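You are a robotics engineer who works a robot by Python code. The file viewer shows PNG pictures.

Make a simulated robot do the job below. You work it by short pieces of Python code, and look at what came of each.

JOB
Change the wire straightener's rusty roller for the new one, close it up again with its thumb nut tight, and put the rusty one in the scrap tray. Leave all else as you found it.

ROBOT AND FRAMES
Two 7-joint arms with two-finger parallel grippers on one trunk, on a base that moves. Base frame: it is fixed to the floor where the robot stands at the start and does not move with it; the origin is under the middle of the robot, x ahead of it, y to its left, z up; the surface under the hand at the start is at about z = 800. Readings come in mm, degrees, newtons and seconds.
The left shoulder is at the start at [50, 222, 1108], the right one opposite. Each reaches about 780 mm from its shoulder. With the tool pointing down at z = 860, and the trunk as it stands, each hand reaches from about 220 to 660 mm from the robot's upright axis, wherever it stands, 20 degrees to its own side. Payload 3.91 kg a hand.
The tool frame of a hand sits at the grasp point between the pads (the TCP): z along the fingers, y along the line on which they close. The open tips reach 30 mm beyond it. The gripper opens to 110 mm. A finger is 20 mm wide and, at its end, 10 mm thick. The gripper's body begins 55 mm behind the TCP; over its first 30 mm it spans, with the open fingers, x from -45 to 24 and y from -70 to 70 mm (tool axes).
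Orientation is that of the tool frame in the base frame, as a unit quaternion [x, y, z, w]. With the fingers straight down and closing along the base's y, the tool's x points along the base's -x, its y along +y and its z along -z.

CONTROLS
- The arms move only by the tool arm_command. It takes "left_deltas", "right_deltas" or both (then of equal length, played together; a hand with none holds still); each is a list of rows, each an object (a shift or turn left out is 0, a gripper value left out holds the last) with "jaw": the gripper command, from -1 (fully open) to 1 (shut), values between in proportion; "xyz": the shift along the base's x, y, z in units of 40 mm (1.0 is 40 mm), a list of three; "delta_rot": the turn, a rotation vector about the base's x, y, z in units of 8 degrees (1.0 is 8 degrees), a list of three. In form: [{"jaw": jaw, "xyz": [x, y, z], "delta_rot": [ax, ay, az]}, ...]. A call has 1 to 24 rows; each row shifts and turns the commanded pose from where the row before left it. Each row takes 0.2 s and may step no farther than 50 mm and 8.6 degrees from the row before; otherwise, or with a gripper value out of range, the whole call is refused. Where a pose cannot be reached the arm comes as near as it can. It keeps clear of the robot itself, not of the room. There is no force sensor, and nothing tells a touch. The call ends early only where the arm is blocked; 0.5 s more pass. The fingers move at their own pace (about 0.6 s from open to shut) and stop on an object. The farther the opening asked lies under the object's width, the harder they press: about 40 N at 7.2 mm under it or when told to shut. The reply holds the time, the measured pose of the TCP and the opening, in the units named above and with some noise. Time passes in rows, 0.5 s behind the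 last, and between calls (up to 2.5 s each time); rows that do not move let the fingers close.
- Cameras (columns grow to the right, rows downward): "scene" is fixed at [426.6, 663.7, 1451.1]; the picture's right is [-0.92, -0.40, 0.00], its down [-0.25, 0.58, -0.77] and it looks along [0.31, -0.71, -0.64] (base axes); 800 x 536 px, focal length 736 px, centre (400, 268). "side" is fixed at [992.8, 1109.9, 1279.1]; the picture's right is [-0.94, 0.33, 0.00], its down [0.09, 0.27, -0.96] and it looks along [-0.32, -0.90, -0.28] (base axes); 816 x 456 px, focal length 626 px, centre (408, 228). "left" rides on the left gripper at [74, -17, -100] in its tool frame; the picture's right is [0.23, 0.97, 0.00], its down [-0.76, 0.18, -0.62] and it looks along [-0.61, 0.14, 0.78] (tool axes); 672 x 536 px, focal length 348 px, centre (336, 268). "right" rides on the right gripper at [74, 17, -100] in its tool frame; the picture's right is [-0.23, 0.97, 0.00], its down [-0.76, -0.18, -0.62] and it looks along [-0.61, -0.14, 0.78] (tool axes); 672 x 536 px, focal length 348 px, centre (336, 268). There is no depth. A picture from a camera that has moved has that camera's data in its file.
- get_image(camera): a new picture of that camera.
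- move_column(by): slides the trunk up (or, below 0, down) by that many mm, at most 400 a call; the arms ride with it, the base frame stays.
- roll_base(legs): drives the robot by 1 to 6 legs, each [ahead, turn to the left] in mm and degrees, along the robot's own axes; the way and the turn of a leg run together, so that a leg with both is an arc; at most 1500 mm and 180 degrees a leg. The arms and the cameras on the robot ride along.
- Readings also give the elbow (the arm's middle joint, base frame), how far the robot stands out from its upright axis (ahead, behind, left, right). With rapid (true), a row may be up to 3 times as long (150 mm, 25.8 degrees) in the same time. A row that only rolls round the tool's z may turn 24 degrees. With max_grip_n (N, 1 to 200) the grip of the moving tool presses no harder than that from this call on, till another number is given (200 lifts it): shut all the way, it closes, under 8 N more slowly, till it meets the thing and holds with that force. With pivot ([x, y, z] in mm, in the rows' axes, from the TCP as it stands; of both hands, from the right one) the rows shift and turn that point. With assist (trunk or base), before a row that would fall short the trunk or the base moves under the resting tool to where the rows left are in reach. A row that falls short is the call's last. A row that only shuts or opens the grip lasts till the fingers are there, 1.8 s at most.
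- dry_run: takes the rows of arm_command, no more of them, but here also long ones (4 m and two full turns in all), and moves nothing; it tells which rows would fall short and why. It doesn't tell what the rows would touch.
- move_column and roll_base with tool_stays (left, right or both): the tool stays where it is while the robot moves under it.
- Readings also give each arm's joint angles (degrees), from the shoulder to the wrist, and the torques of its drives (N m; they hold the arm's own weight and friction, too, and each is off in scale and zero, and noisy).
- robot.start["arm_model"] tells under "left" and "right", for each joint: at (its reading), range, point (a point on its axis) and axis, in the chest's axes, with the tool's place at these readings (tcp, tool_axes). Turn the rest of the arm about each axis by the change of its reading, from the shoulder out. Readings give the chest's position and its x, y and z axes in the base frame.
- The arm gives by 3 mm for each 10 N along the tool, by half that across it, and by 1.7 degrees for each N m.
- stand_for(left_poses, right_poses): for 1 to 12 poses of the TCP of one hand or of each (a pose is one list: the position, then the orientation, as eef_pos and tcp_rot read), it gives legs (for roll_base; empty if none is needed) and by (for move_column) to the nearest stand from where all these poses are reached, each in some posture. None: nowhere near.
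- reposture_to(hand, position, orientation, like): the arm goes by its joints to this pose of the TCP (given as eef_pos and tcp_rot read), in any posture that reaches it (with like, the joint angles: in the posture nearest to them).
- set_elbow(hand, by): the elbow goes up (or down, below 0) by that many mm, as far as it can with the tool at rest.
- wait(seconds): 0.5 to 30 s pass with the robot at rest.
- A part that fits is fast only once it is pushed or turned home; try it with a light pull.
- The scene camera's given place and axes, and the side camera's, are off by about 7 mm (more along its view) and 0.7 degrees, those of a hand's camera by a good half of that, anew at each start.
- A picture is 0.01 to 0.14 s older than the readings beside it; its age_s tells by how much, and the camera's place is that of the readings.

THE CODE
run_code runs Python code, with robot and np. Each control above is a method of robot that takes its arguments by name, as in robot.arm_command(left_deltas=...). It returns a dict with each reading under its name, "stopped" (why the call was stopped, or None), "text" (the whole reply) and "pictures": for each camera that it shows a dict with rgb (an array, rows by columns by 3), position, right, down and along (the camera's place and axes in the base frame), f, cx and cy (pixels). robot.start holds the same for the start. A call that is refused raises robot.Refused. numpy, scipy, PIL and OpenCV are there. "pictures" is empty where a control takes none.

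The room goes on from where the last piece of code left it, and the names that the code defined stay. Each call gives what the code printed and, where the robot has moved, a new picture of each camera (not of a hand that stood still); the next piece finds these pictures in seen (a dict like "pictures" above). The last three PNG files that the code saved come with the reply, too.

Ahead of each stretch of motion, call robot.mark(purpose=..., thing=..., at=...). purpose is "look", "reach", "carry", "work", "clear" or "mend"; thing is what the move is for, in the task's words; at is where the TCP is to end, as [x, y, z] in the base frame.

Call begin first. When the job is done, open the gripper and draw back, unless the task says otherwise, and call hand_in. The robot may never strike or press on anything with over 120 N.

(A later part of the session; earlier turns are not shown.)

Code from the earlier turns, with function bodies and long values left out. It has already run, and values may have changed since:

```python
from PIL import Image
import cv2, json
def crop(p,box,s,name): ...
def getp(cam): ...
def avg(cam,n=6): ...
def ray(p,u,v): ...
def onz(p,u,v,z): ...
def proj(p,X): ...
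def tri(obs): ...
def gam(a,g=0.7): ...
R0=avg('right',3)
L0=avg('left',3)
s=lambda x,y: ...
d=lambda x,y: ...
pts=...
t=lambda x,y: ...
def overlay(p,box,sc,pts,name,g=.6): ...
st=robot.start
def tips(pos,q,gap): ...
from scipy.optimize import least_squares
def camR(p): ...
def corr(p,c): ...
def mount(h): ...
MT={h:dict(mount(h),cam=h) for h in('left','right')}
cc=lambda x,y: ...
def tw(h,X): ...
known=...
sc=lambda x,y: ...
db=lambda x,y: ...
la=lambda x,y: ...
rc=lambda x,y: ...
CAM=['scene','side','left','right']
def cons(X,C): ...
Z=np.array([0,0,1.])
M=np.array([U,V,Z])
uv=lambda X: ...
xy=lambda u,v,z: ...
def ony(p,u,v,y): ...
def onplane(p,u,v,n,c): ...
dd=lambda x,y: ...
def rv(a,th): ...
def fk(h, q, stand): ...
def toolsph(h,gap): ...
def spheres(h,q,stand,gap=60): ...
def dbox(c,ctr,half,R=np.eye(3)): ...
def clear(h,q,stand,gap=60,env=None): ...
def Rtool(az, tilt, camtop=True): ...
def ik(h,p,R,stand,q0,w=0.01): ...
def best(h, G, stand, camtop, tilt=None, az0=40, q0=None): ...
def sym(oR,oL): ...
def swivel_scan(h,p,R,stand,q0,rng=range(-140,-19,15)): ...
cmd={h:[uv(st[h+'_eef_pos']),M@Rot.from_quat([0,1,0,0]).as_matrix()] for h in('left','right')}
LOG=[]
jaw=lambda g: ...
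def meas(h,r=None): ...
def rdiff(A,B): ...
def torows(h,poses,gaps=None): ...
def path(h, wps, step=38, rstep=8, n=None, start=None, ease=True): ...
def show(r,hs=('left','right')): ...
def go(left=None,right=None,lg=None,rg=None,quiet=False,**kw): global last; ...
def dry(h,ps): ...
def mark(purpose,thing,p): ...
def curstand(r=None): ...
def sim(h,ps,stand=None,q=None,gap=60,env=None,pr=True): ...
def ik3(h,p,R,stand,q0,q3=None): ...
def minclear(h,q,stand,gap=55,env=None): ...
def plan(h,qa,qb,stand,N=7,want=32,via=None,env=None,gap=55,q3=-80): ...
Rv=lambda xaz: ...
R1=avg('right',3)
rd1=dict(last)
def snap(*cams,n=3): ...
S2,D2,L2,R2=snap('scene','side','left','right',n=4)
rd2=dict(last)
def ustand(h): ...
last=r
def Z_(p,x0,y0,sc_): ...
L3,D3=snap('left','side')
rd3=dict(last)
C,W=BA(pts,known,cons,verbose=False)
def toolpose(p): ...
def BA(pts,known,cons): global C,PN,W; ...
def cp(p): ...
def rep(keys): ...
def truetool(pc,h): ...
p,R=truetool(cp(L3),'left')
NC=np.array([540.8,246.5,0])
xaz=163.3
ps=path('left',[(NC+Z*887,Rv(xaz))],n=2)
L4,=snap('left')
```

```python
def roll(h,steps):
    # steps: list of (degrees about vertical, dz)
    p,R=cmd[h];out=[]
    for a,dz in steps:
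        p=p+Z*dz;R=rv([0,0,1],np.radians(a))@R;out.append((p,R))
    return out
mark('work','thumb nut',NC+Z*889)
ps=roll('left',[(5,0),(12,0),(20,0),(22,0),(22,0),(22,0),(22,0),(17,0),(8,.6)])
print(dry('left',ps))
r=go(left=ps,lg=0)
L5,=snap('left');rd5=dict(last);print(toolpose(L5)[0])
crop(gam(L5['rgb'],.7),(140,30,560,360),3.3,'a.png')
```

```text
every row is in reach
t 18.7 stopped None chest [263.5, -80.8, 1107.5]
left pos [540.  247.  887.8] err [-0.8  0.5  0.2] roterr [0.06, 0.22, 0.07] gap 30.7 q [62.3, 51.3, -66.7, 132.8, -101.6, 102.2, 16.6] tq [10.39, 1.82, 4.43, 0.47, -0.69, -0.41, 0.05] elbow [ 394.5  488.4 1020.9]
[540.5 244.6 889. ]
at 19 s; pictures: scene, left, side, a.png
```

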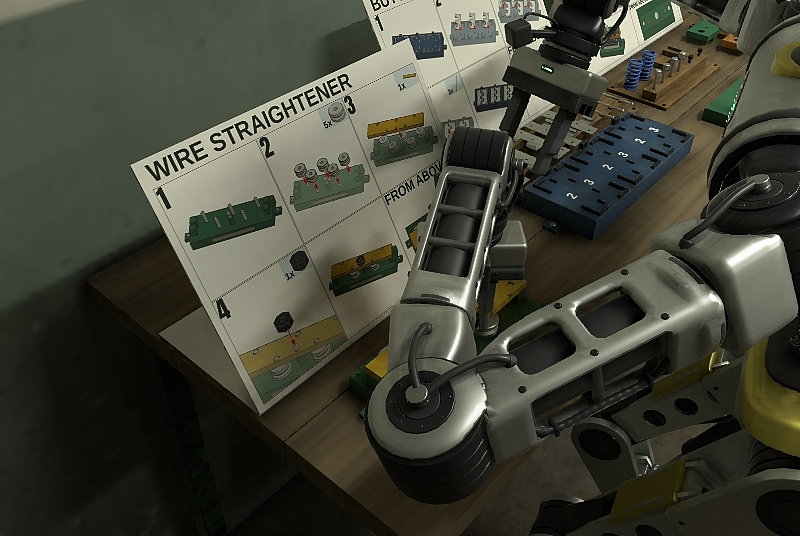

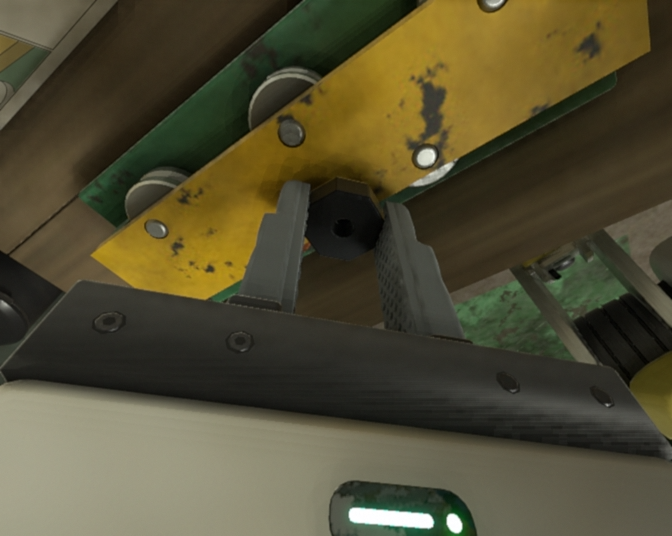

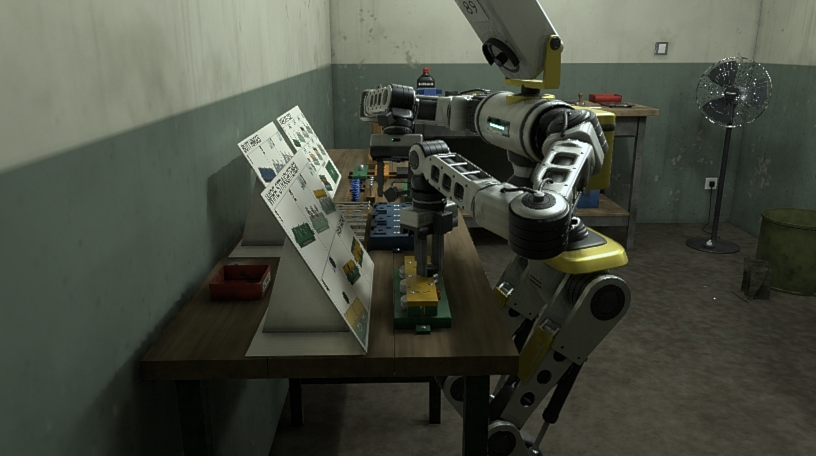

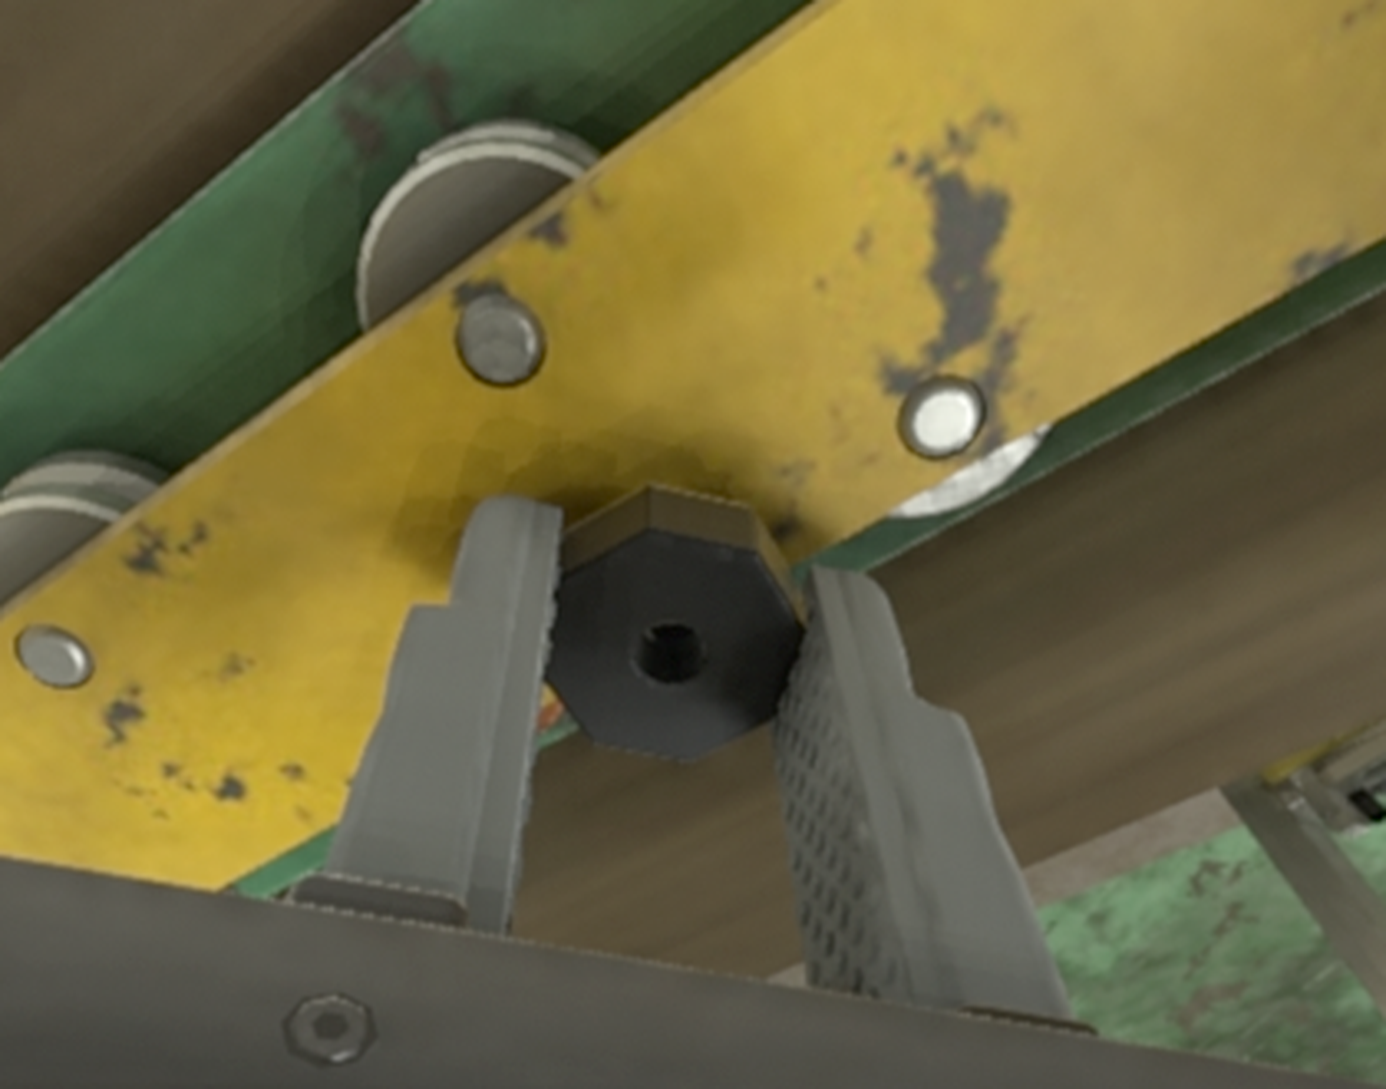

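```python
from scipy.ndimage import map_coordinates,gaussian_filter
def tcam(p):
    # camera in table frame
    q=dict(p)
    for k in('position','right','down','along'): q[k]=M@p[k]
    return q
def tp(p): return tcam(corr(p,C[p['cam']]+PN.get(id(p),0)))
def circ(c,r,n=32,a0=0,a1=360):
    a=np.radians(np.linspace(a0,a1,n,endpoint=False));return np.array(c)+r*np.c_[np.cos(a),np.sin(a),0*a],np.c_[-np.sin(a),np.cos(a),0*a]
def line(a,b,n=30):
    a=np.array(a,float);b=np.array(b,float);k=np.linspace(.03,.97,n)[:,None];return a+(b-a)*k,np.tile((b-a)/np.linalg.norm(b-a),(n,1))
def samp(img,P_):
    return np.stack([map_coordinates(img[...,c],[P_[...,1],P_[...,0]],order=1,mode='nearest') for c in range(img.shape[2])],-1)
def ringcentre(p,X,r=4.25,rng=2.0):
    # centre of the dark ring round a pin, in pixels; p in table frame
    img=gaussian_filter(p['rgb'].astype(float),(.5,.5,0));g=img[...,:2].mean(2,keepdims=True)
    X=np.array(X,float)
    for it,(w,stp) in enumerate(((rng,.25),(.3,.04))):
        best_=None
        for du in np.arange(-w,w+1e-6,stp):
            for dv in np.arange(-w,w+1e-6,stp):
                c=X+[du,dv,0];v=[np.log(samp(g,proj(p,circ(c,rr)[0]))+8).mean() for rr in(r,r-1.1,r+1.1)]
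                sc_=v[0]-.5*(v[1]+v[2])
                if best_ is None or sc_<best_[0]: best_=(sc_,c)
        X=best_[1]
    return proj(p,X),best_[0]
PINS={'pinBL':(577.6,324.8,850),'pinBM':(577.6,244.8,850),'pinBR':(577.6,164.8,850),'pinFL':(540.7,284.8,850),'pinFR':(540.7,204.8,850)}
def addpins(p,keys):
    q=tp(p)
    for k in keys:
        px,sc_=ringcentre(q,uv(W[k]));print(k,px,round(sc_,2),end='; ')
        pts[k]=[o for o in pts[k] if o[0] is not p]+[(p,px[0],px[1],.25)]
    print()
addpins(L2,PINS);addpins(L3,['pinBL','pinBM','pinBR','pinFL']);addpins(L4,PINS);addpins(L5,['pinBL','pinBM','pinFR'])
a_=Z_(L4,180,60,4);b_=Z_(L5,140,30,3.3)
pts['nut']=pts['nut']+[a_(653,672)]
pts['cBL']+=[(L5,91.3,255.3,.7),(L4,578.3,270.5,1)];pts['cFL']+=[(L4,625.5,173.5,1)];pts['cFR']+=[(L5,650.3,49.5,1),(L4,73,203.5,1)]
BA(pts,known,cons);rep(list(PINS)+['nut','cBL','cFL','cBR','cFR'])
for p in(L3,L4,L5): print(truetool(cp(p),'left')[0].round(2).tolist())
for p,o in((L4,a_(653,672)),(L5,b_(670,652))):
    o_,d_=ray(tp(p),*o[1:3]);k=((uv(W['nut'])-o_)[:2]@d_[:2])/(d_[:2]@d_[:2]);print((o_+k*d_).round(2).tolist())
```

```text
pinBL [370.8 172. ] -0.13; pinBM [267.9 124.2] -0.15; pinBR [144.3  66.8] -0.2; pinFL [344.3  98.2] -0.18; pinFR [221.4  34.8] -0.16; 
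pinBL [490.5 234.4] -0.13; pinBM [347.6 244.4] -0.14; pinBR [206.3 246.6] -0.19; pinFL [426.1 175.2] -0.15; 
pinBL [503.6 260.6] -0.14; pinBM [346.2 268.8] -0.11; pinBR [190.6 275.1] -0.19; pinFL [432.7 198.2] -0.13; pinFR [250.6 208.9] -0.18; 
pinBL [157.8 229.5] -0.21; pinBM [292.3 135.2] -0.24; pinFR [426.5 157.1] -0.37; 
scene [8.84, -3.58, 0.68, -0.47, 0.32, -0.37]
side [-4.17, 2.26, 0.38, 0.04, -0.14, 0.12]
left [-3.11, 1.78, 0.51, -0.01, 0.12, -0.29]
right [0.63, -2.05, 9.39, -0.09, 0.08, -0.14]
pinBL [576.86, 323.92, 850.39] [[0.5, 0.3], [-0.1, 0.2], [0.1, -0.0], [0.2, 0.3], [-0.0, 0.0], [0.2, -0.1]]
pinBM [576.94, 244.73, 850.83] [[0.6, 0.2], [0.2, 0.3], [0.2, 0.1], [0.0, 0.5], [-0.2, -2.7], [-0.8, 0.0], [-0.6, 0.1]]
pinBR [576.59, 164.86, 850.34] [[0.5, 0.5], [-0.2, 0.2], [-0.3, -0.4], [-0.6, 0.3], [-0.1, -0.1], [0.1, 0.3], [0.2, 0.0]]
pinFL [539.98, 284.51, 850.5] [[0.0, 0.3], [-0.2, 0.3], [0.5, -0.1], [-0.0, -0.1], [-0.2, 0.3]]
pinFR [540.05, 204.18, 850.72] [[0.5, 0.0], [-0.7, 0.5], [-0.2, -0.2], [0.0, 0.1], [0.4, -0.1], [0.4, -0.1]]
nut [540.33, 244.86, 869.68] [[0.0, -0.2], [-0.2, 0.1], [0.0, -0.1], [-0.2, 0.3], [0.2, -0.2]]
cBL [585.22, 364.13, 850.37] [[-0.5, -0.3], [0.0, 0.3], [-0.4, -0.7], [-0.7, -0.2], [1.1, -0.8]]
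cFL [532.44, 363.9, 850.29] [[-0.5, -0.5], [-0.1, 0.3], [-0.5, 0.0], [1.1, -2.1]]
cBR [585.28, 125.18, 850.2] [[-0.5, 0.0], [0.0, 0.1], [0.0, 0.5], [-0.0, -0.1], [-0.0, -0.0]]
cFR [532.55, 125.25, 850.15] [[0.3, -0.7], [0.1, -0.1], [0.2, 0.4], [0.6, -0.2], [-0.6, 0.7], [-2.3, -0.7]]
[[-0.6, -1.2], [0.9, 1.5], [0.6, -0.8], [-0.5, 1.0], [0.4, 0.1], [0.1, 1.3], [0.6, -0.8], [-0.0, 0.6], [0.3, -0.9], [0.0, -2.3], [0.1, 0.0], [0.4, -0.1], [-0.1, 0.3], [0.9, 0.3], [-0.5, -0.1], [0.3, -0.6], [1.1, 0.9], [-1.5, -0.7], [2.0, -0.2], [-1.6, -1.4], [-1.5, 1.1]]
[541.24, 242.89, 911.24]
[540.45, 244.68, 887.81]
[541.08, 244.46, 888.64]
[540.33, 244.78, 869.83]
[540.36, 244.91, 868.78]
at 19 s; pictures: none, as the robot has not moved
```

```python
ps=roll('left',[(8,1.2),(20,0),(23,0),(23,0),(23,0),(23,0),(20,0),(8,1.4)])
print(dry('left',ps))
r=go(left=ps,lg=0)
L6,D6=snap('left','side');rd6=dict(last);print(toolpose(L6)[0])
crop(gam(L6['rgb'],.7),(140,30,560,360),3.3,'a.png')
```

```text
every row is in reach
t 20.6 stopped None chest [263.1, -80.0, 1107.9]
left pos [540.6 247.  888.4] err [-0.2  0.5 -1.8] roterr [-0.17, -0.3, 0.16] gap 30.7 q [60.9, 51.3, -65.4, 133.2, -102.5, 102.7, 164.6] tq [12.15, 1.82, 5.24, 0.79, -0.69, -0.28, 0.02] elbow [ 396.1  488.9 1019.5]
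[539.7 245.1 889.1]
at 21 s; pictures: scene, left, side, a.png
```

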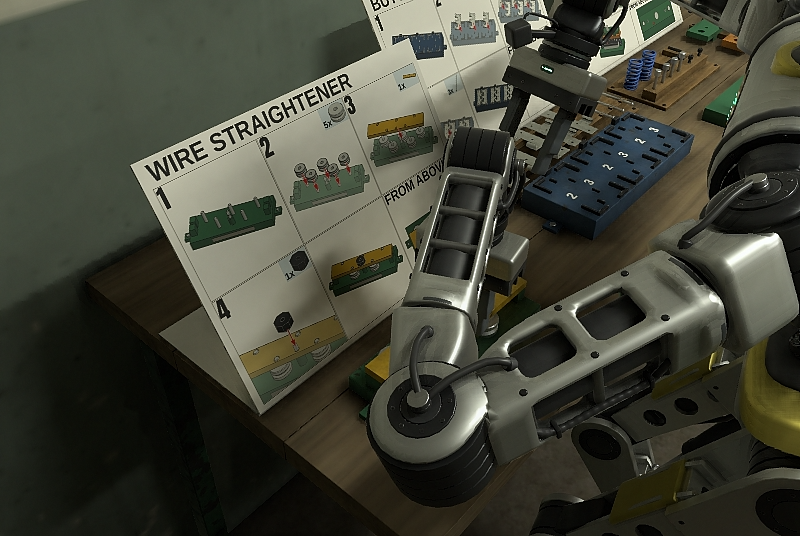

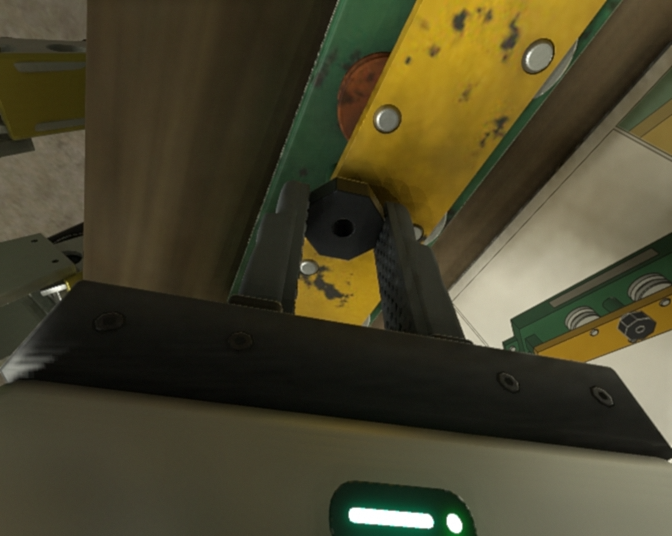

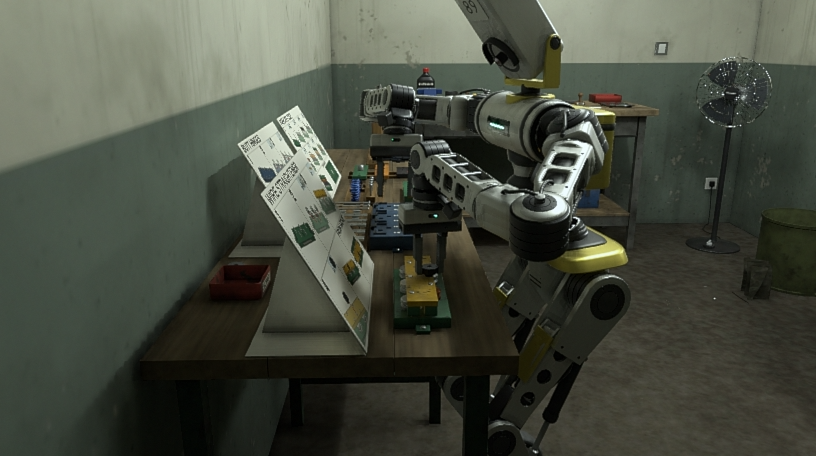

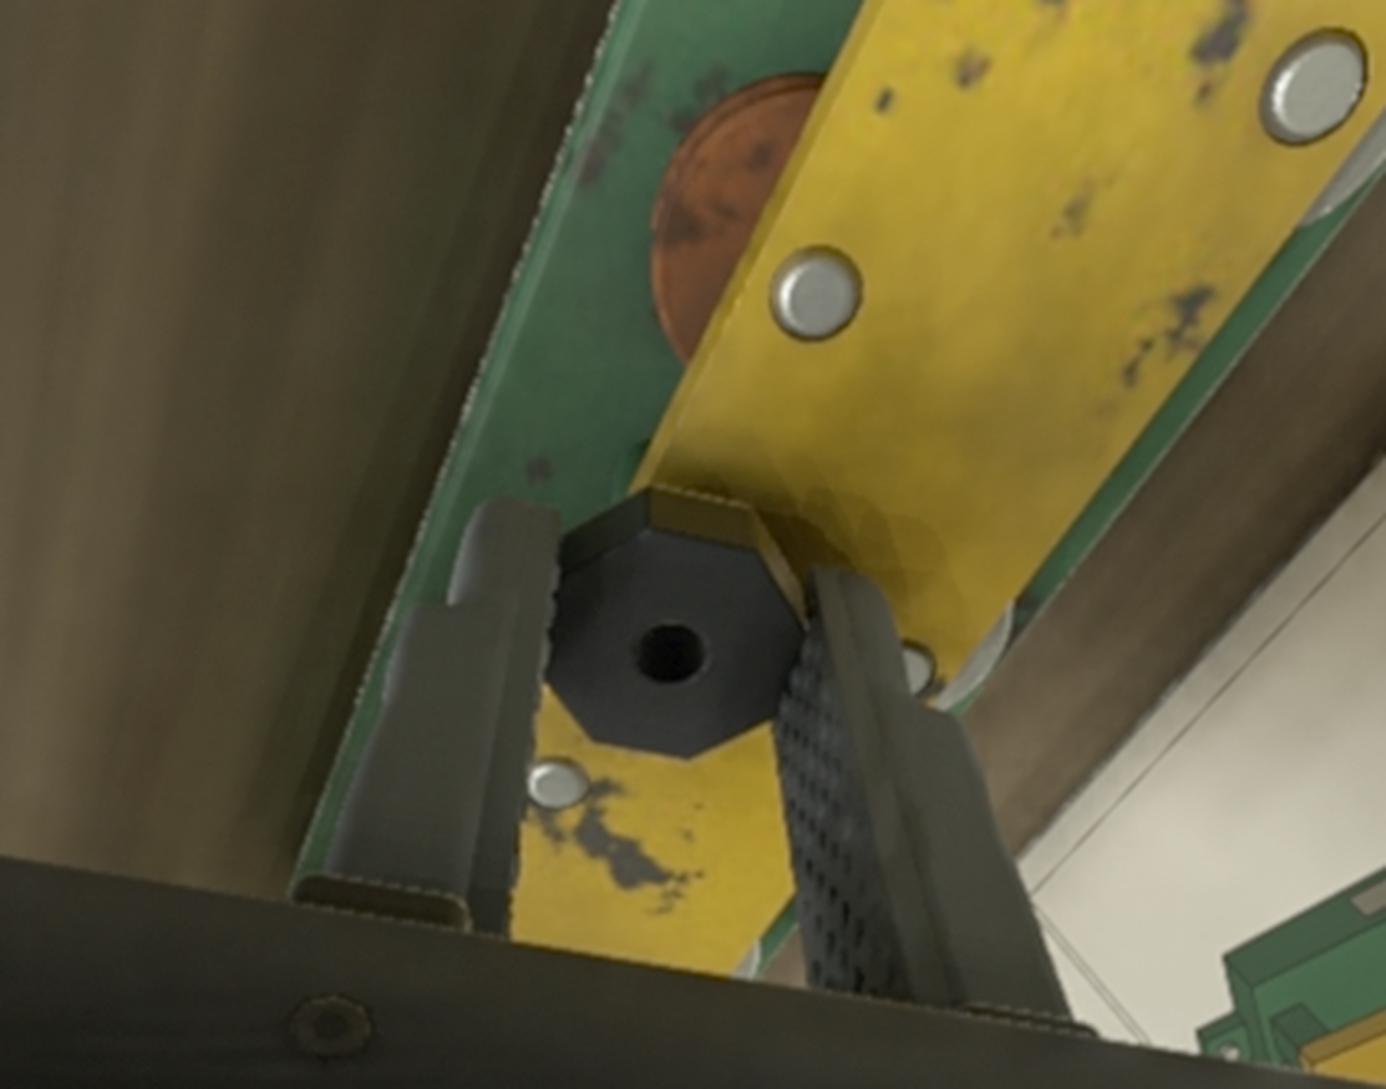

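```python
TURN=298.;ZS=[]
def regrip(sign,dz,n=7):
    # open, swing back n flats, shut
    tot=45*n;k=int(np.ceil((tot-16)/23.5));ps=[tuple(cmd['left'])]+roll('left',[(-8*sign,dz/2)]+[(-sign*(tot-16)/k,0)]*k+[(-8*sign,dz/2)])
    ps.append(ps[-1]);return go(left=ps,lg=[42]*(len(ps)-1)+[0])
def stroke(sign,tot,dz0,dz1,dzm=0):
    global TURN
    k=int(np.ceil((tot-16)/23.5));ps=roll('left',[(8*sign,dz0)]+[(sign*(tot-16)/k,0)]*k+[(8*sign,dz1)])
    r=go(left=ps,lg=0);TURN+=sign*tot;return r
def zlog(r):
    p=dict(r['pictures']['left'],cam='left') if 'left' in r['pictures'] else dict(getp('left'),cam='left')
    ZS.append((TURN,cmd['left'][0][2],meas('left',r)[0][2],toolpose(p)[0][2]));print('turn %.0f cmd z %.2f read z %.2f pic z %.2f'%ZS[-1])
r=regrip(1,-2);zlog(r)
r=stroke(1,315,1.7,1.5);zlog(r)
L7,D7=snap('left','side')
crop(gam(L7['rgb'],.7),(140,30,560,360),3.3,'a.png')
```

```text
t 25.2 stopped None chest [263.2, -79.8, 1106.2]
left pos [540.8 247.1 888. ] err [-0.   0.6 -0.2] roterr [-0.36, -0.07, -0.3] gap 30.7 q [74.6, 53.9, -79.9, 133.0, -98.1, 94.1, -149.3] tq [9.82, 1.74, 3.12, 0.33, 0.03, -0.01, -0.13] elbow [ 398.   498.3 1057.2]
turn 298 cmd z 888.20 read z 888.00 pic z 889.70
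t 28.6 stopped None chest [263.3, -81.1, 1108.9]
left pos [540.3 246.  888.8] err [-0.5 -0.5 -2.6] roterr [-0.14, 0.21, 0.0] gap 30.7 q [61.1, 51.2, -65.5, 133.0, -102.0, 102.7, 164.4] tq [12.32, 2.04, 5.35, 0.96, -0.24, 0.08, 0.02] elbow [ 397.2  488.6 1017.6]
turn 613 cmd z 891.40 read z 888.80 pic z 889.51
at 29 s; pictures: scene, side, a.png
```

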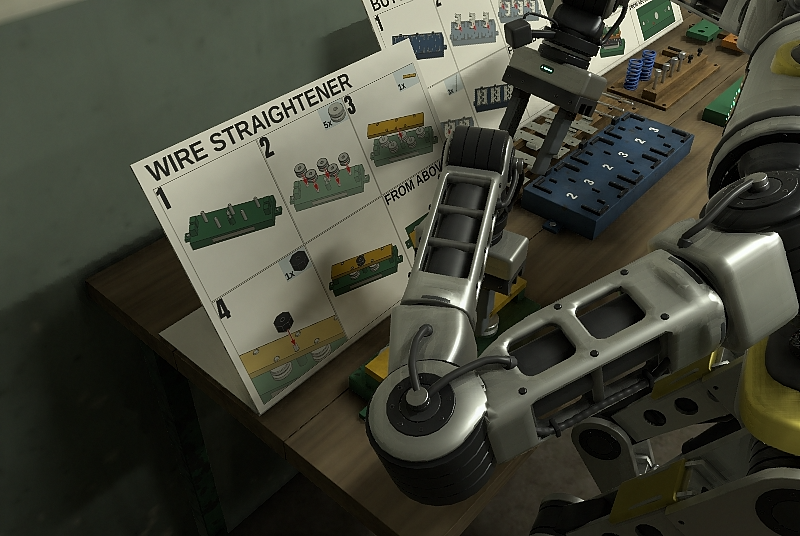

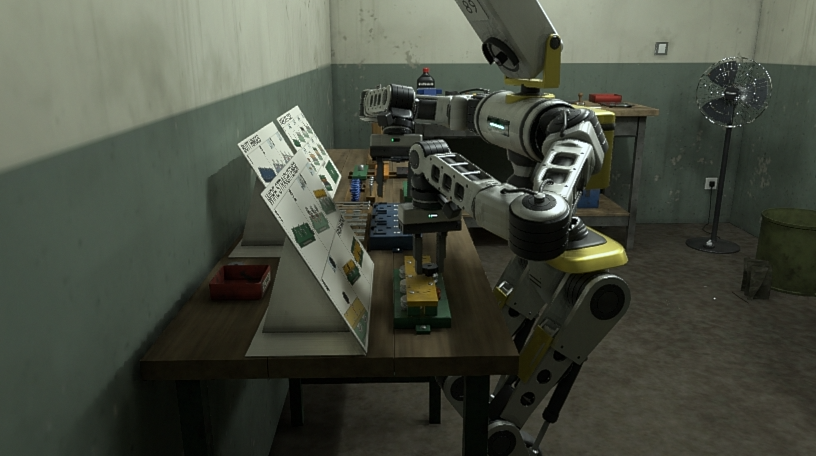

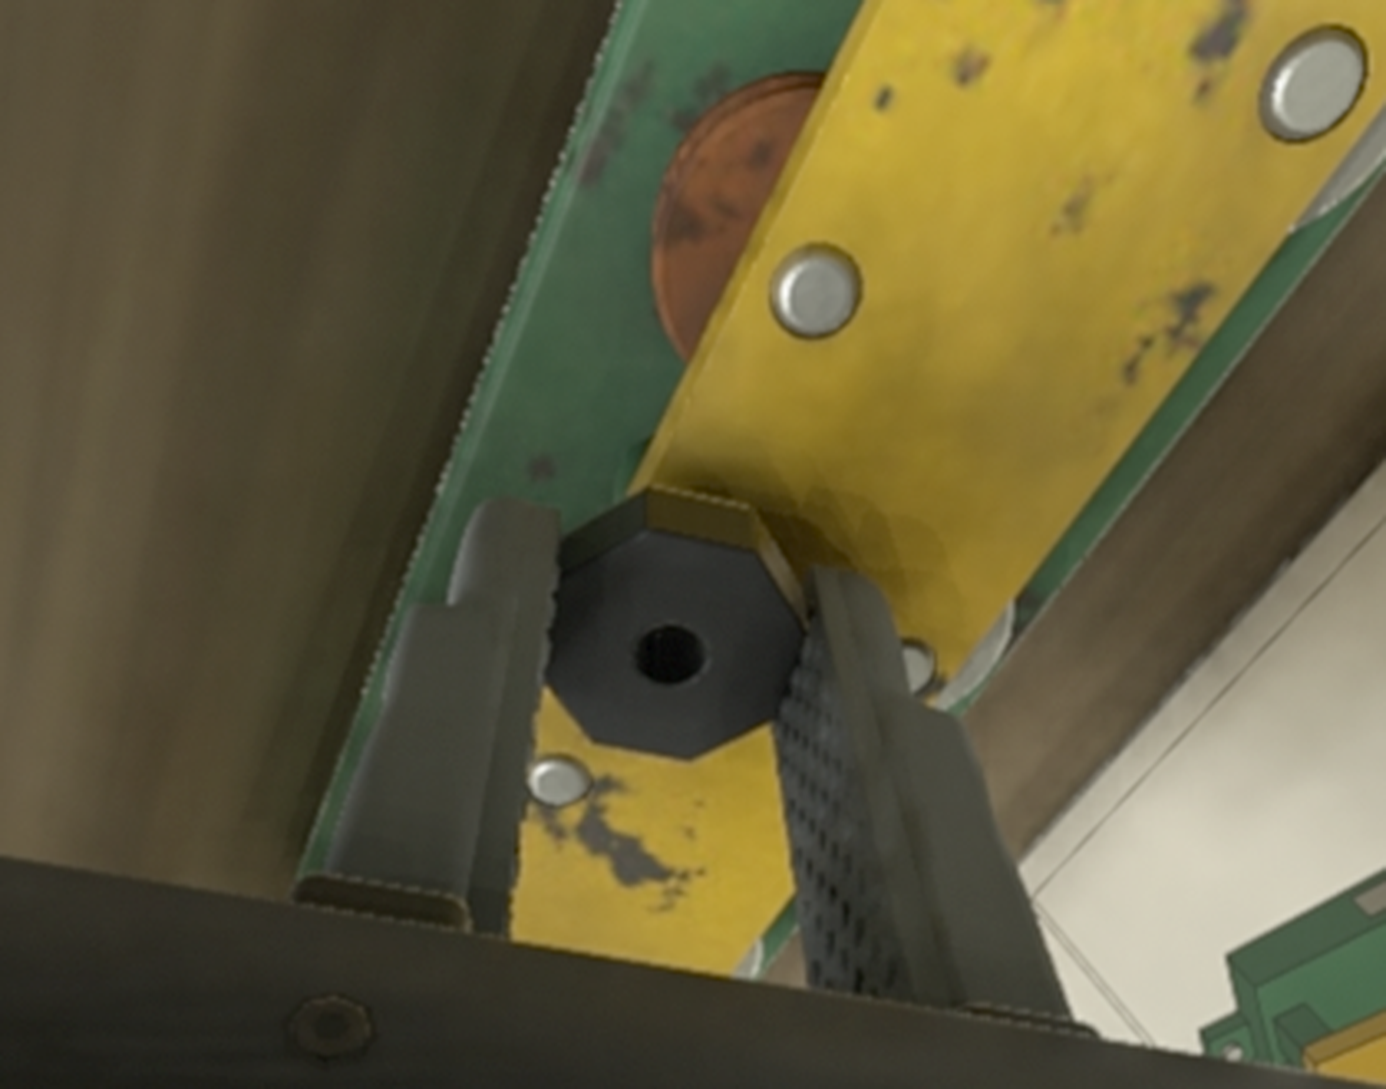

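```python
def shift(pa,pb,box):
    a=cv2.cvtColor(pa['rgb'],cv2.COLOR_RGB2GRAY).astype(np.float32);b=cv2.cvtColor(pb['rgb'],cv2.COLOR_RGB2GRAY).astype(np.float32)
    x0,y0,x1,y1=box;m=14;T_=a[y0:y1,x0:x1];res=cv2.matchTemplate(b[y0-m:y1+m,x0-m:x1+m],T_,cv2.TM_CCOEFF_NORMED);_,mx,_,(i,j)=cv2.minMaxLoc(res)
    def sub(l,c,r_): return .5*(l-r_)/(l-2*c+r_)
    dx=sub(*res[j,i-1:i+2]) if 0<i<2*m else 0;dy=sub(*res[j-1:j+2,i]) if 0<j<2*m else 0
    return np.round([i+dx-m,j+dy-m,mx],2)
BX={'pinFR':(298,256,345,300),'pinFL':(370,102,404,135),'nut':(325,205,362,245)}
print({k:shift(L6,L7,b).tolist() for k,b in BX.items()})
prev=L7
for i in range(2):
    r=regrip(1,-2.35);zlog(r)
    r=stroke(1,315,1.7,1.5);zlog(r)
    cur,=snap('left');print({k:shift(prev,cur,b).tolist() for k,b in BX.items()});prev=cur
    if r['stopped'] or ZS[-1][1]-ZS[-1][2]<1.3: break
crop(gam(cur['rgb'],.7),(140,30,560,360),3.3,'a.png')
Dn,=snap('side');a=crop(gam(D6['rgb'],.6),(400,245,460,295),12,'b.png');b=crop(gam(Dn['rgb'],.6),(400,245,460,295),12,'b.png');Image.fromarray(np.hstack([a,b])).save('b.png')
```

```text
{'pinFR': [0.38, -0.71, 0.96], 'pinFL': [0.01, -0.67, 0.98], 'nut': [0.0, 0.36, 0.98]}
t 32.9 stopped None chest [261.8, -80.8, 1110.7]
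left pos [540.2 244.9 889.1] err [-0.6 -1.6  0. ] roterr [-0.16, -0.32, -0.3] gap 30.7 q [72.9, 53.6, -78.6, 133.1, -99.2, 94.8, -149.3] tq [9.19, 1.67, 3.47, 1.0, -0.04, -0.04, 0.04] elbow [ 400.3  496.6 1056.8]
turn 613 cmd z 889.05 read z 889.10 pic z 890.17
t 36.3 stopped None chest [263.1, -81.3, 1109.3]
left pos [538.6 244.9 891.4] err [-2.2 -1.6 -0.9] roterr [-0.35, 0.07, 0.16] gap 30.7 q [61.1, 51.3, -65.2, 133.1, -101.9, 102.6, 164.5] tq [11.23, 2.78, 4.77, 0.34, -0.54, 0.49, 0.08] elbow [ 395.7  491.2 1018. ]
turn 928 cmd z 892.25 read z 891.40 pic z 890.64
{'pinFR': [0.11, -3.02, 0.97], 'pinFL': [0.4, -2.8, 0.95], 'nut': [0.37, -1.95, 0.97]}
at 36 s; pictures: scene, side, a.png, b.png
```

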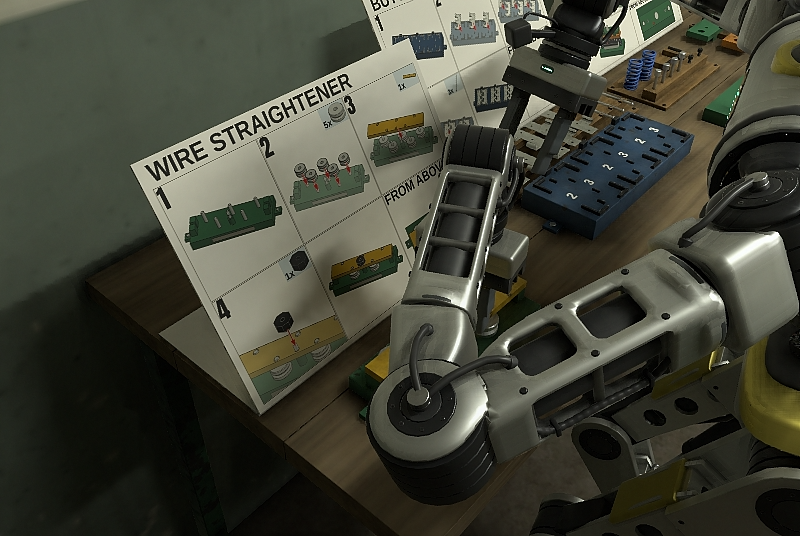

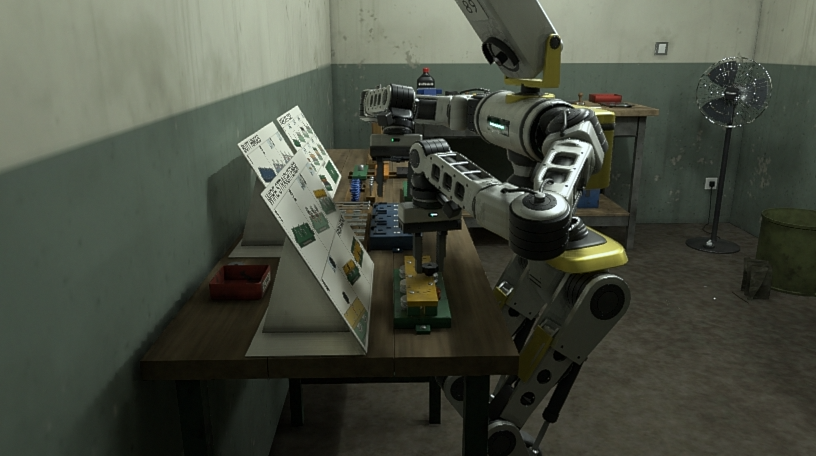

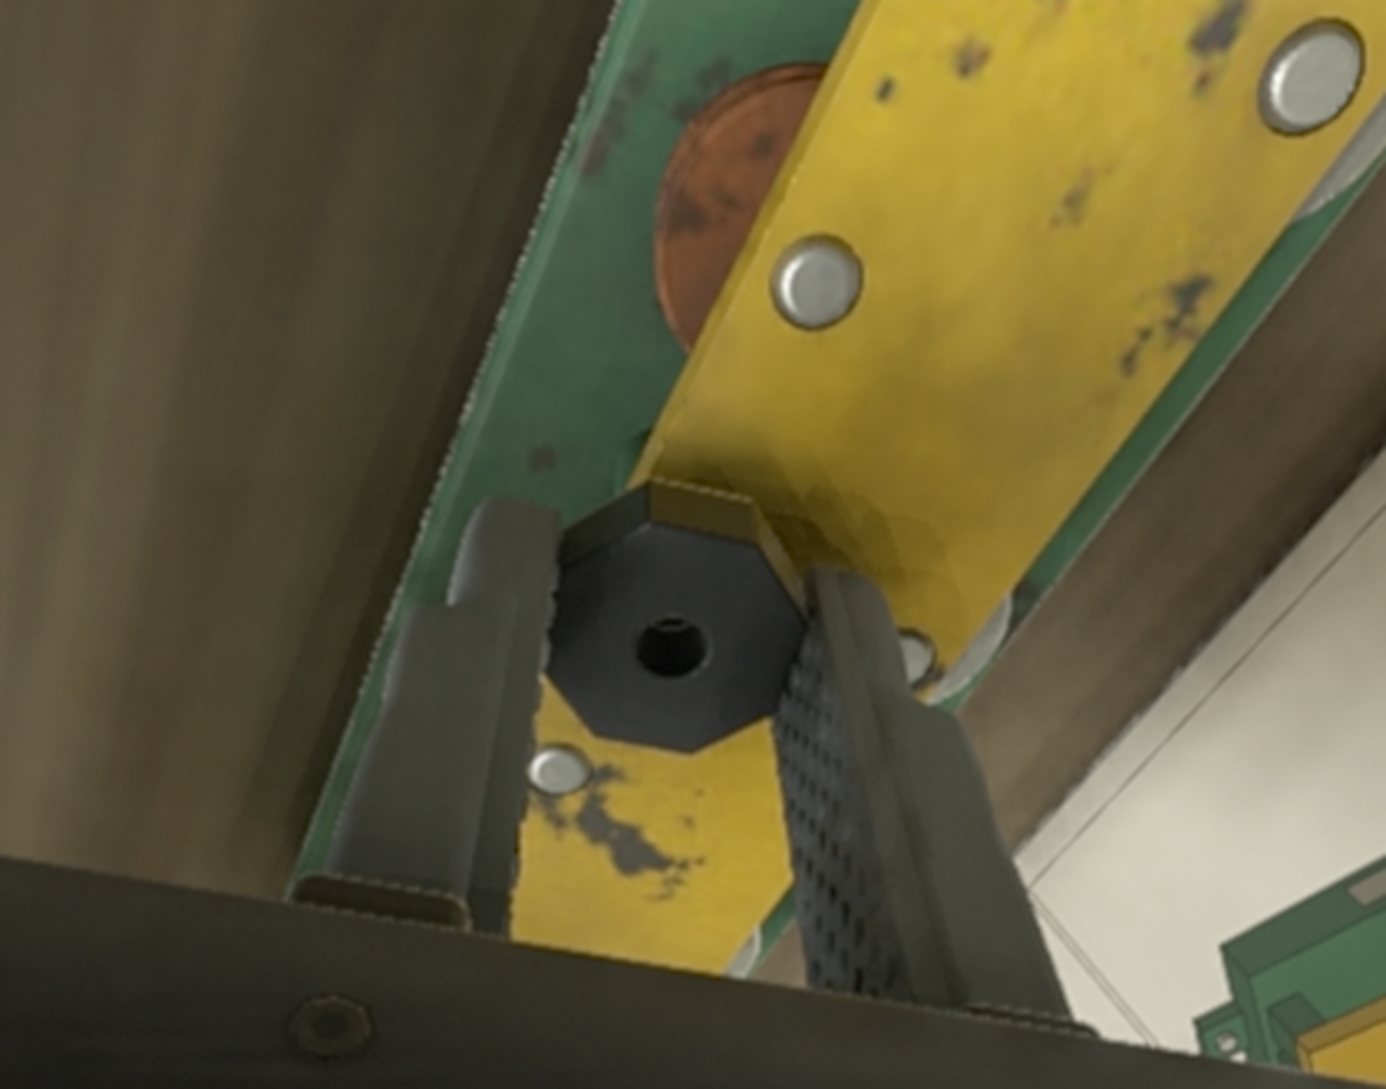

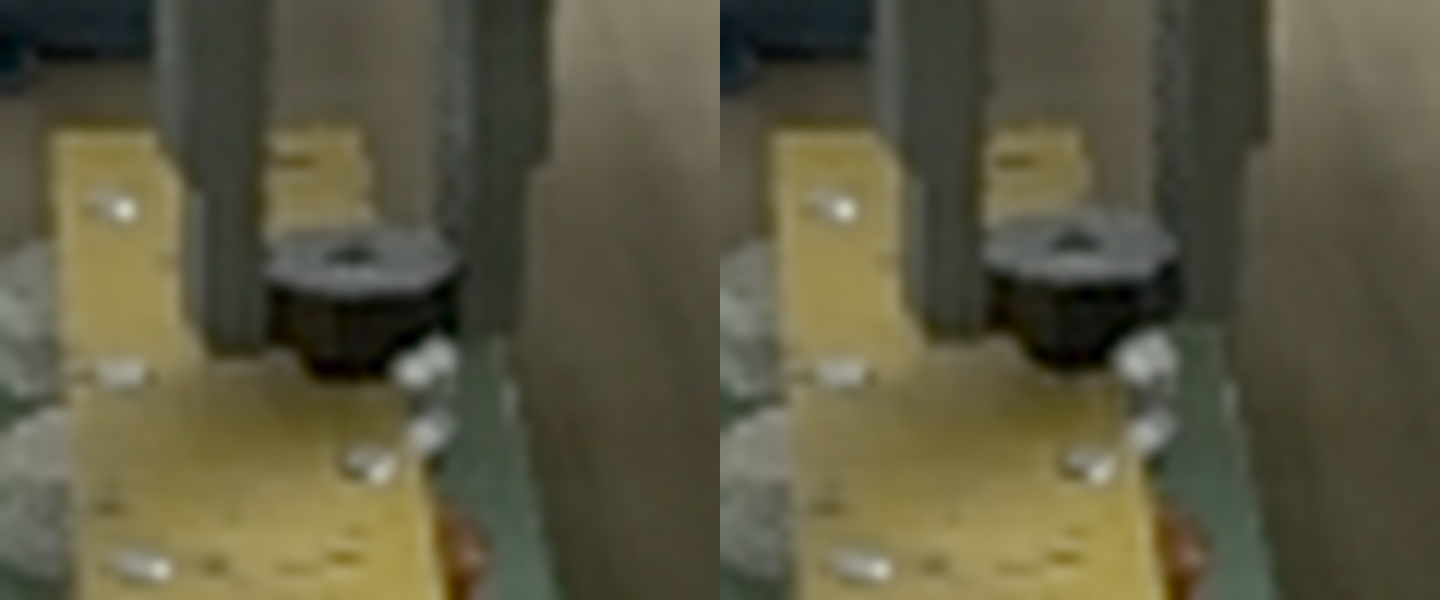

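```python
BXS=[(298,256,345,300),(370,102,404,135),(518,36,556,76),(478,112,512,150),(400,30,442,70),(495,20,525,55)]
def relmove(pa,pb,boxes=BXS,zp=850,ref=None):
    q=tp(ref or pa);Xs=[];ob=[]
    for b in boxes:
        s_=shift(pa,pb,b)
        if s_[2]<.8: continue
        u_,v_=(b[0]+b[2])/2,(b[1]+b[3])/2;Xs.append(onz(q,u_,v_,zp));ob.append([u_+s_[0],v_+s_[1]])
    Xs=np.array(Xs);c=Xs.mean(0)*0+[540.5,245,850]
    f=lambda x:np.r_[(proj(q,(Xs-c)@rv([0,0,1],np.radians(x[3]))+c-x[:3])-ob).ravel()]
    o=least_squares(f,np.zeros(4));return o.x.round(2).tolist(),len(ob),round(float(np.abs(o.fun).max()),2)
L8=cur;print(relmove(L6,L7),relmove(L7,L8))
for i in range(3):
    r=regrip(1,-2.35)
    r=stroke(1,315,1.7,1.5);zlog(r)
    cur,=snap('left');m=relmove(prev,cur);print(m,shift(prev,cur,BX['nut']));prev=cur
    if r['stopped'] or m[0][2]>1.7 or m[0][2]<.3: break
crop(gam(cur['rgb'],.7),(140,30,560,360),3.3,'a.png')
Dn,=snap('side');a=crop(gam(D6['rgb'],.6),(400,245,460,295),12,'b.png');b=crop(gam(Dn['rgb'],.6),(400,245,460,295),12,'b.png');Image.fromarray(np.hstack([a,b])).save('b.png')
```

```text
([-0.05, -0.16, 0.35, -0.09], 6, 0.19) ([0.15, -0.61, 1.66, 0.21], 6, 0.29)
t 40.8 stopped None chest [262.8, -80.9, 1109.8]
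left pos [538.8 245.3 891.1] err [-2.  -1.2  1.2] roterr [-0.14, -0.21, -0.05] gap 30.7 q [74.1, 53.7, -79.8, 133.1, -98.8, 94.2, -149.1] tq [9.76, 1.99, 3.42, 0.18, -0.37, 0.04, -0.06] elbow [ 400.5  497.7 1060.2]
t 44.3 stopped None chest [263.4, -80.1, 1108.4]
left pos [540.6 245.7 891.4] err [-0.2 -0.8 -1.7] roterr [-0.16, -0.04, 0.33] gap 30.7 q [62.3, 51.3, -66.1, 133.1, -101.3, 102.5, 164.9] tq [11.11, 1.8, 4.85, 1.14, -0.3, -0.46, 0.09] elbow [ 396.   490.2 1021.2]
turn 1243 cmd z 893.10 read z 891.40 pic z 892.13
([-0.05, 0.33, 0.89, -0.09], 6, 0.33) [0.  1.  0.9]
t 48.8 stopped None chest [263.3, -80.5, 1107.9]
left pos [539.  244.9 891.3] err [-1.8 -1.6  0.5] roterr [-0.11, 0.02, -0.15] gap 30.7 q [74.7, 53.7, -79.7, 133.1, -98.0, 94.5, -149.1] tq [9.52, 1.47, 3.17, 0.61, 0.06, -0.05, 0.0] elbow [ 400.2  495.7 1059.6]
t 52.3 stopped None chest [263.3, -80.5, 1108.7]
left pos [539.  246.6 894.8] err [-1.8  0.1  0.8] roterr [-0.27, -0.24, 0.16] gap 30.7 q [62.3, 51.4, -65.5, 133.4, -101.2, 102.8, 165.1] tq [10.62, 1.95, 3.2, 1.03, 0.12, 0.0, -0.07] elbow [ 397.1  491.2 1021.4]
turn 1558 cmd z 893.95 read z 894.80 pic z 894.40
([-0.15, 0.6, 2.47, 0.04], 6, 0.5) [-0.1  0.8  0.9]
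at 52 s; pictures: scene, left, side, a.png, b.png
```

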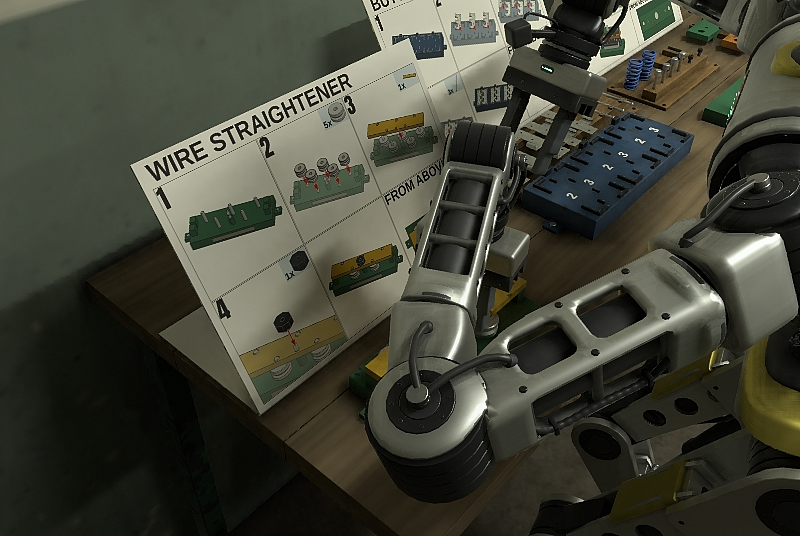

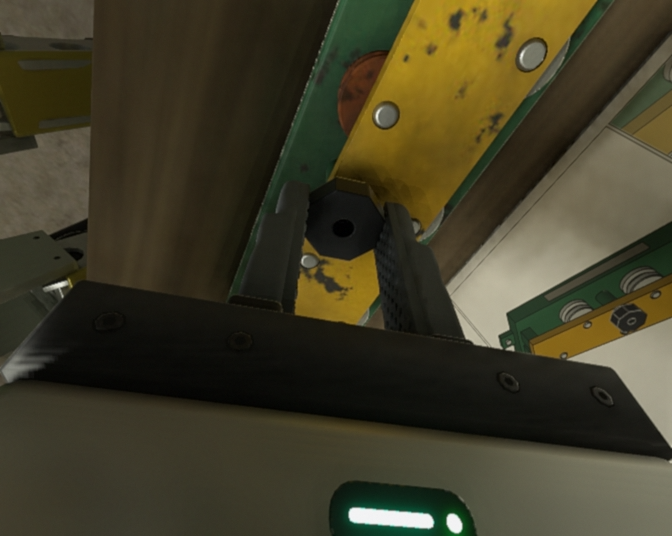

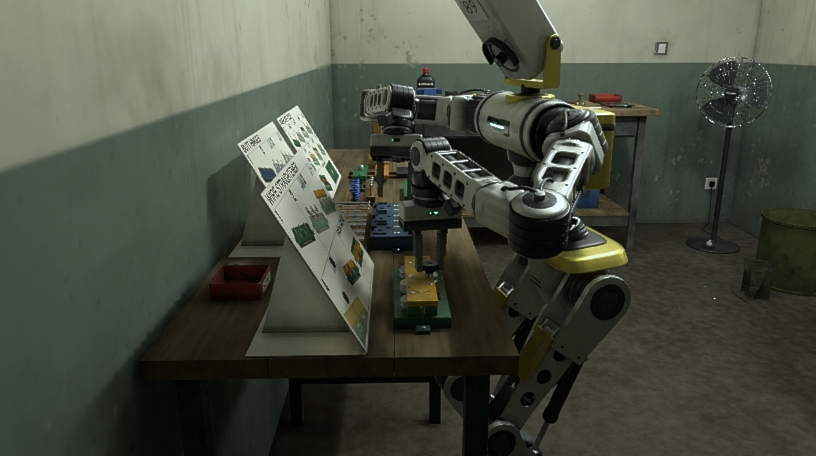

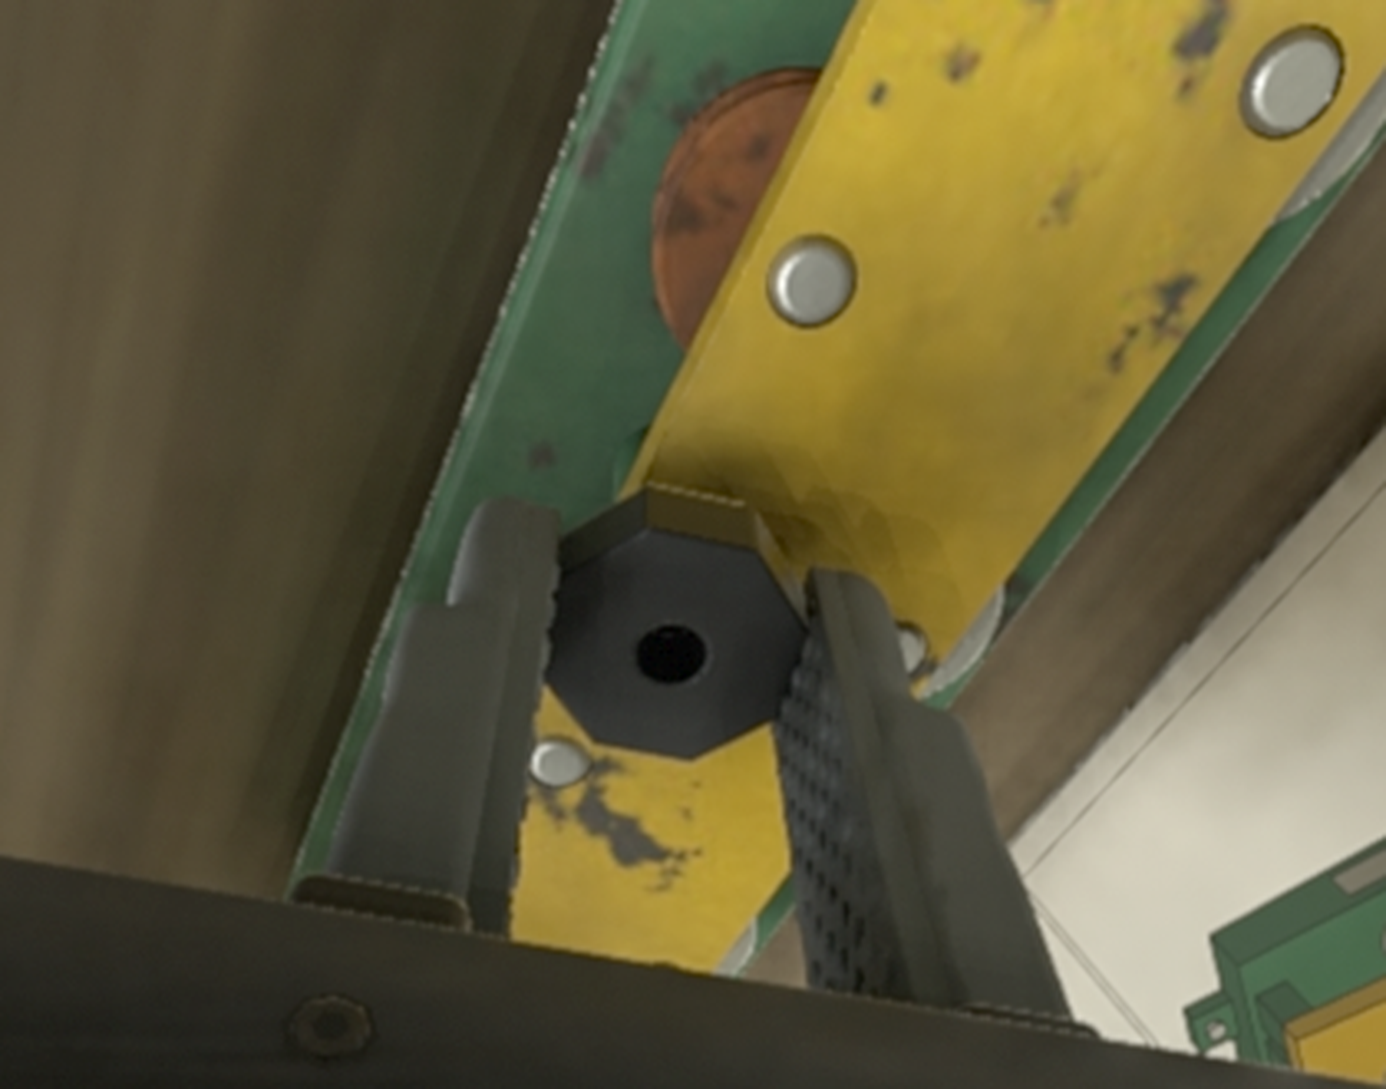

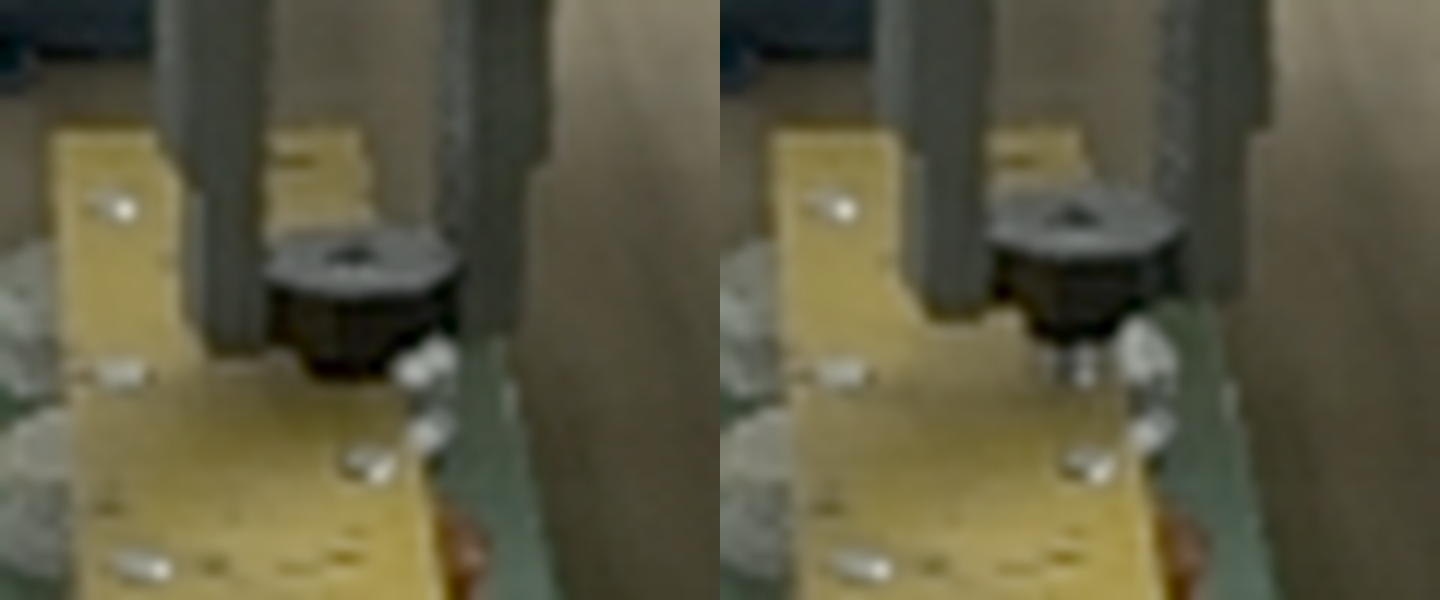

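```python
L9=cur;POSE9=[cmd['left'][0].copy(),cmd['left'][1].copy()]
NP=np.array([468,385,0.]);Rn=cmd['left'][1]
mark('carry','thumb nut',NP+Z*837)
p0=cmd['left'][0]
ps=[(p0+Z*5,Rn),(p0+Z*14,Rn)]
ps+=path('left',[(np.array([525,275,917.]),Rn),(np.array([474,370,893.]),Rn),(NP+Z*858,Rn),(NP+Z*843,Rn)],start=ps[-1],step=36)
print(len(ps),dry('left',ps))
r=go(left=ps,lg=0)
L10,D10,S10=snap('left','side','scene')
a=crop(gam(L10['rgb'],.6),(240,130,450,330),4,'a.png');u_,v_=proj(tp(D10),NP+Z*815);b=crop(gam(D10['rgb'],.6),(int(u_)-25,int(v_)-25,int(u_)+25,int(v_)+25),16,'a.png');Image.fromarray(np.hstack([a,b])).save('a.png')
```

```text
9 every row is in reach
t 54.4 stopped None chest [263.4, -80.5, 1108.7]
left pos [466.8 384.6 843.4] err [-1.2 -0.4  0.4] roterr [0.16, 0.04, -0.16] gap 30.7 q [46.6, 89.0, -64.8, 135.4, -103.6, 77.9, 135.5] tq [4.53, 5.72, 2.86, 1.04, -0.17, -0.15, -0.01] elbow [ 226.8  523.7 1098.9]
at 54 s; pictures: scene, left, side, a.png
```

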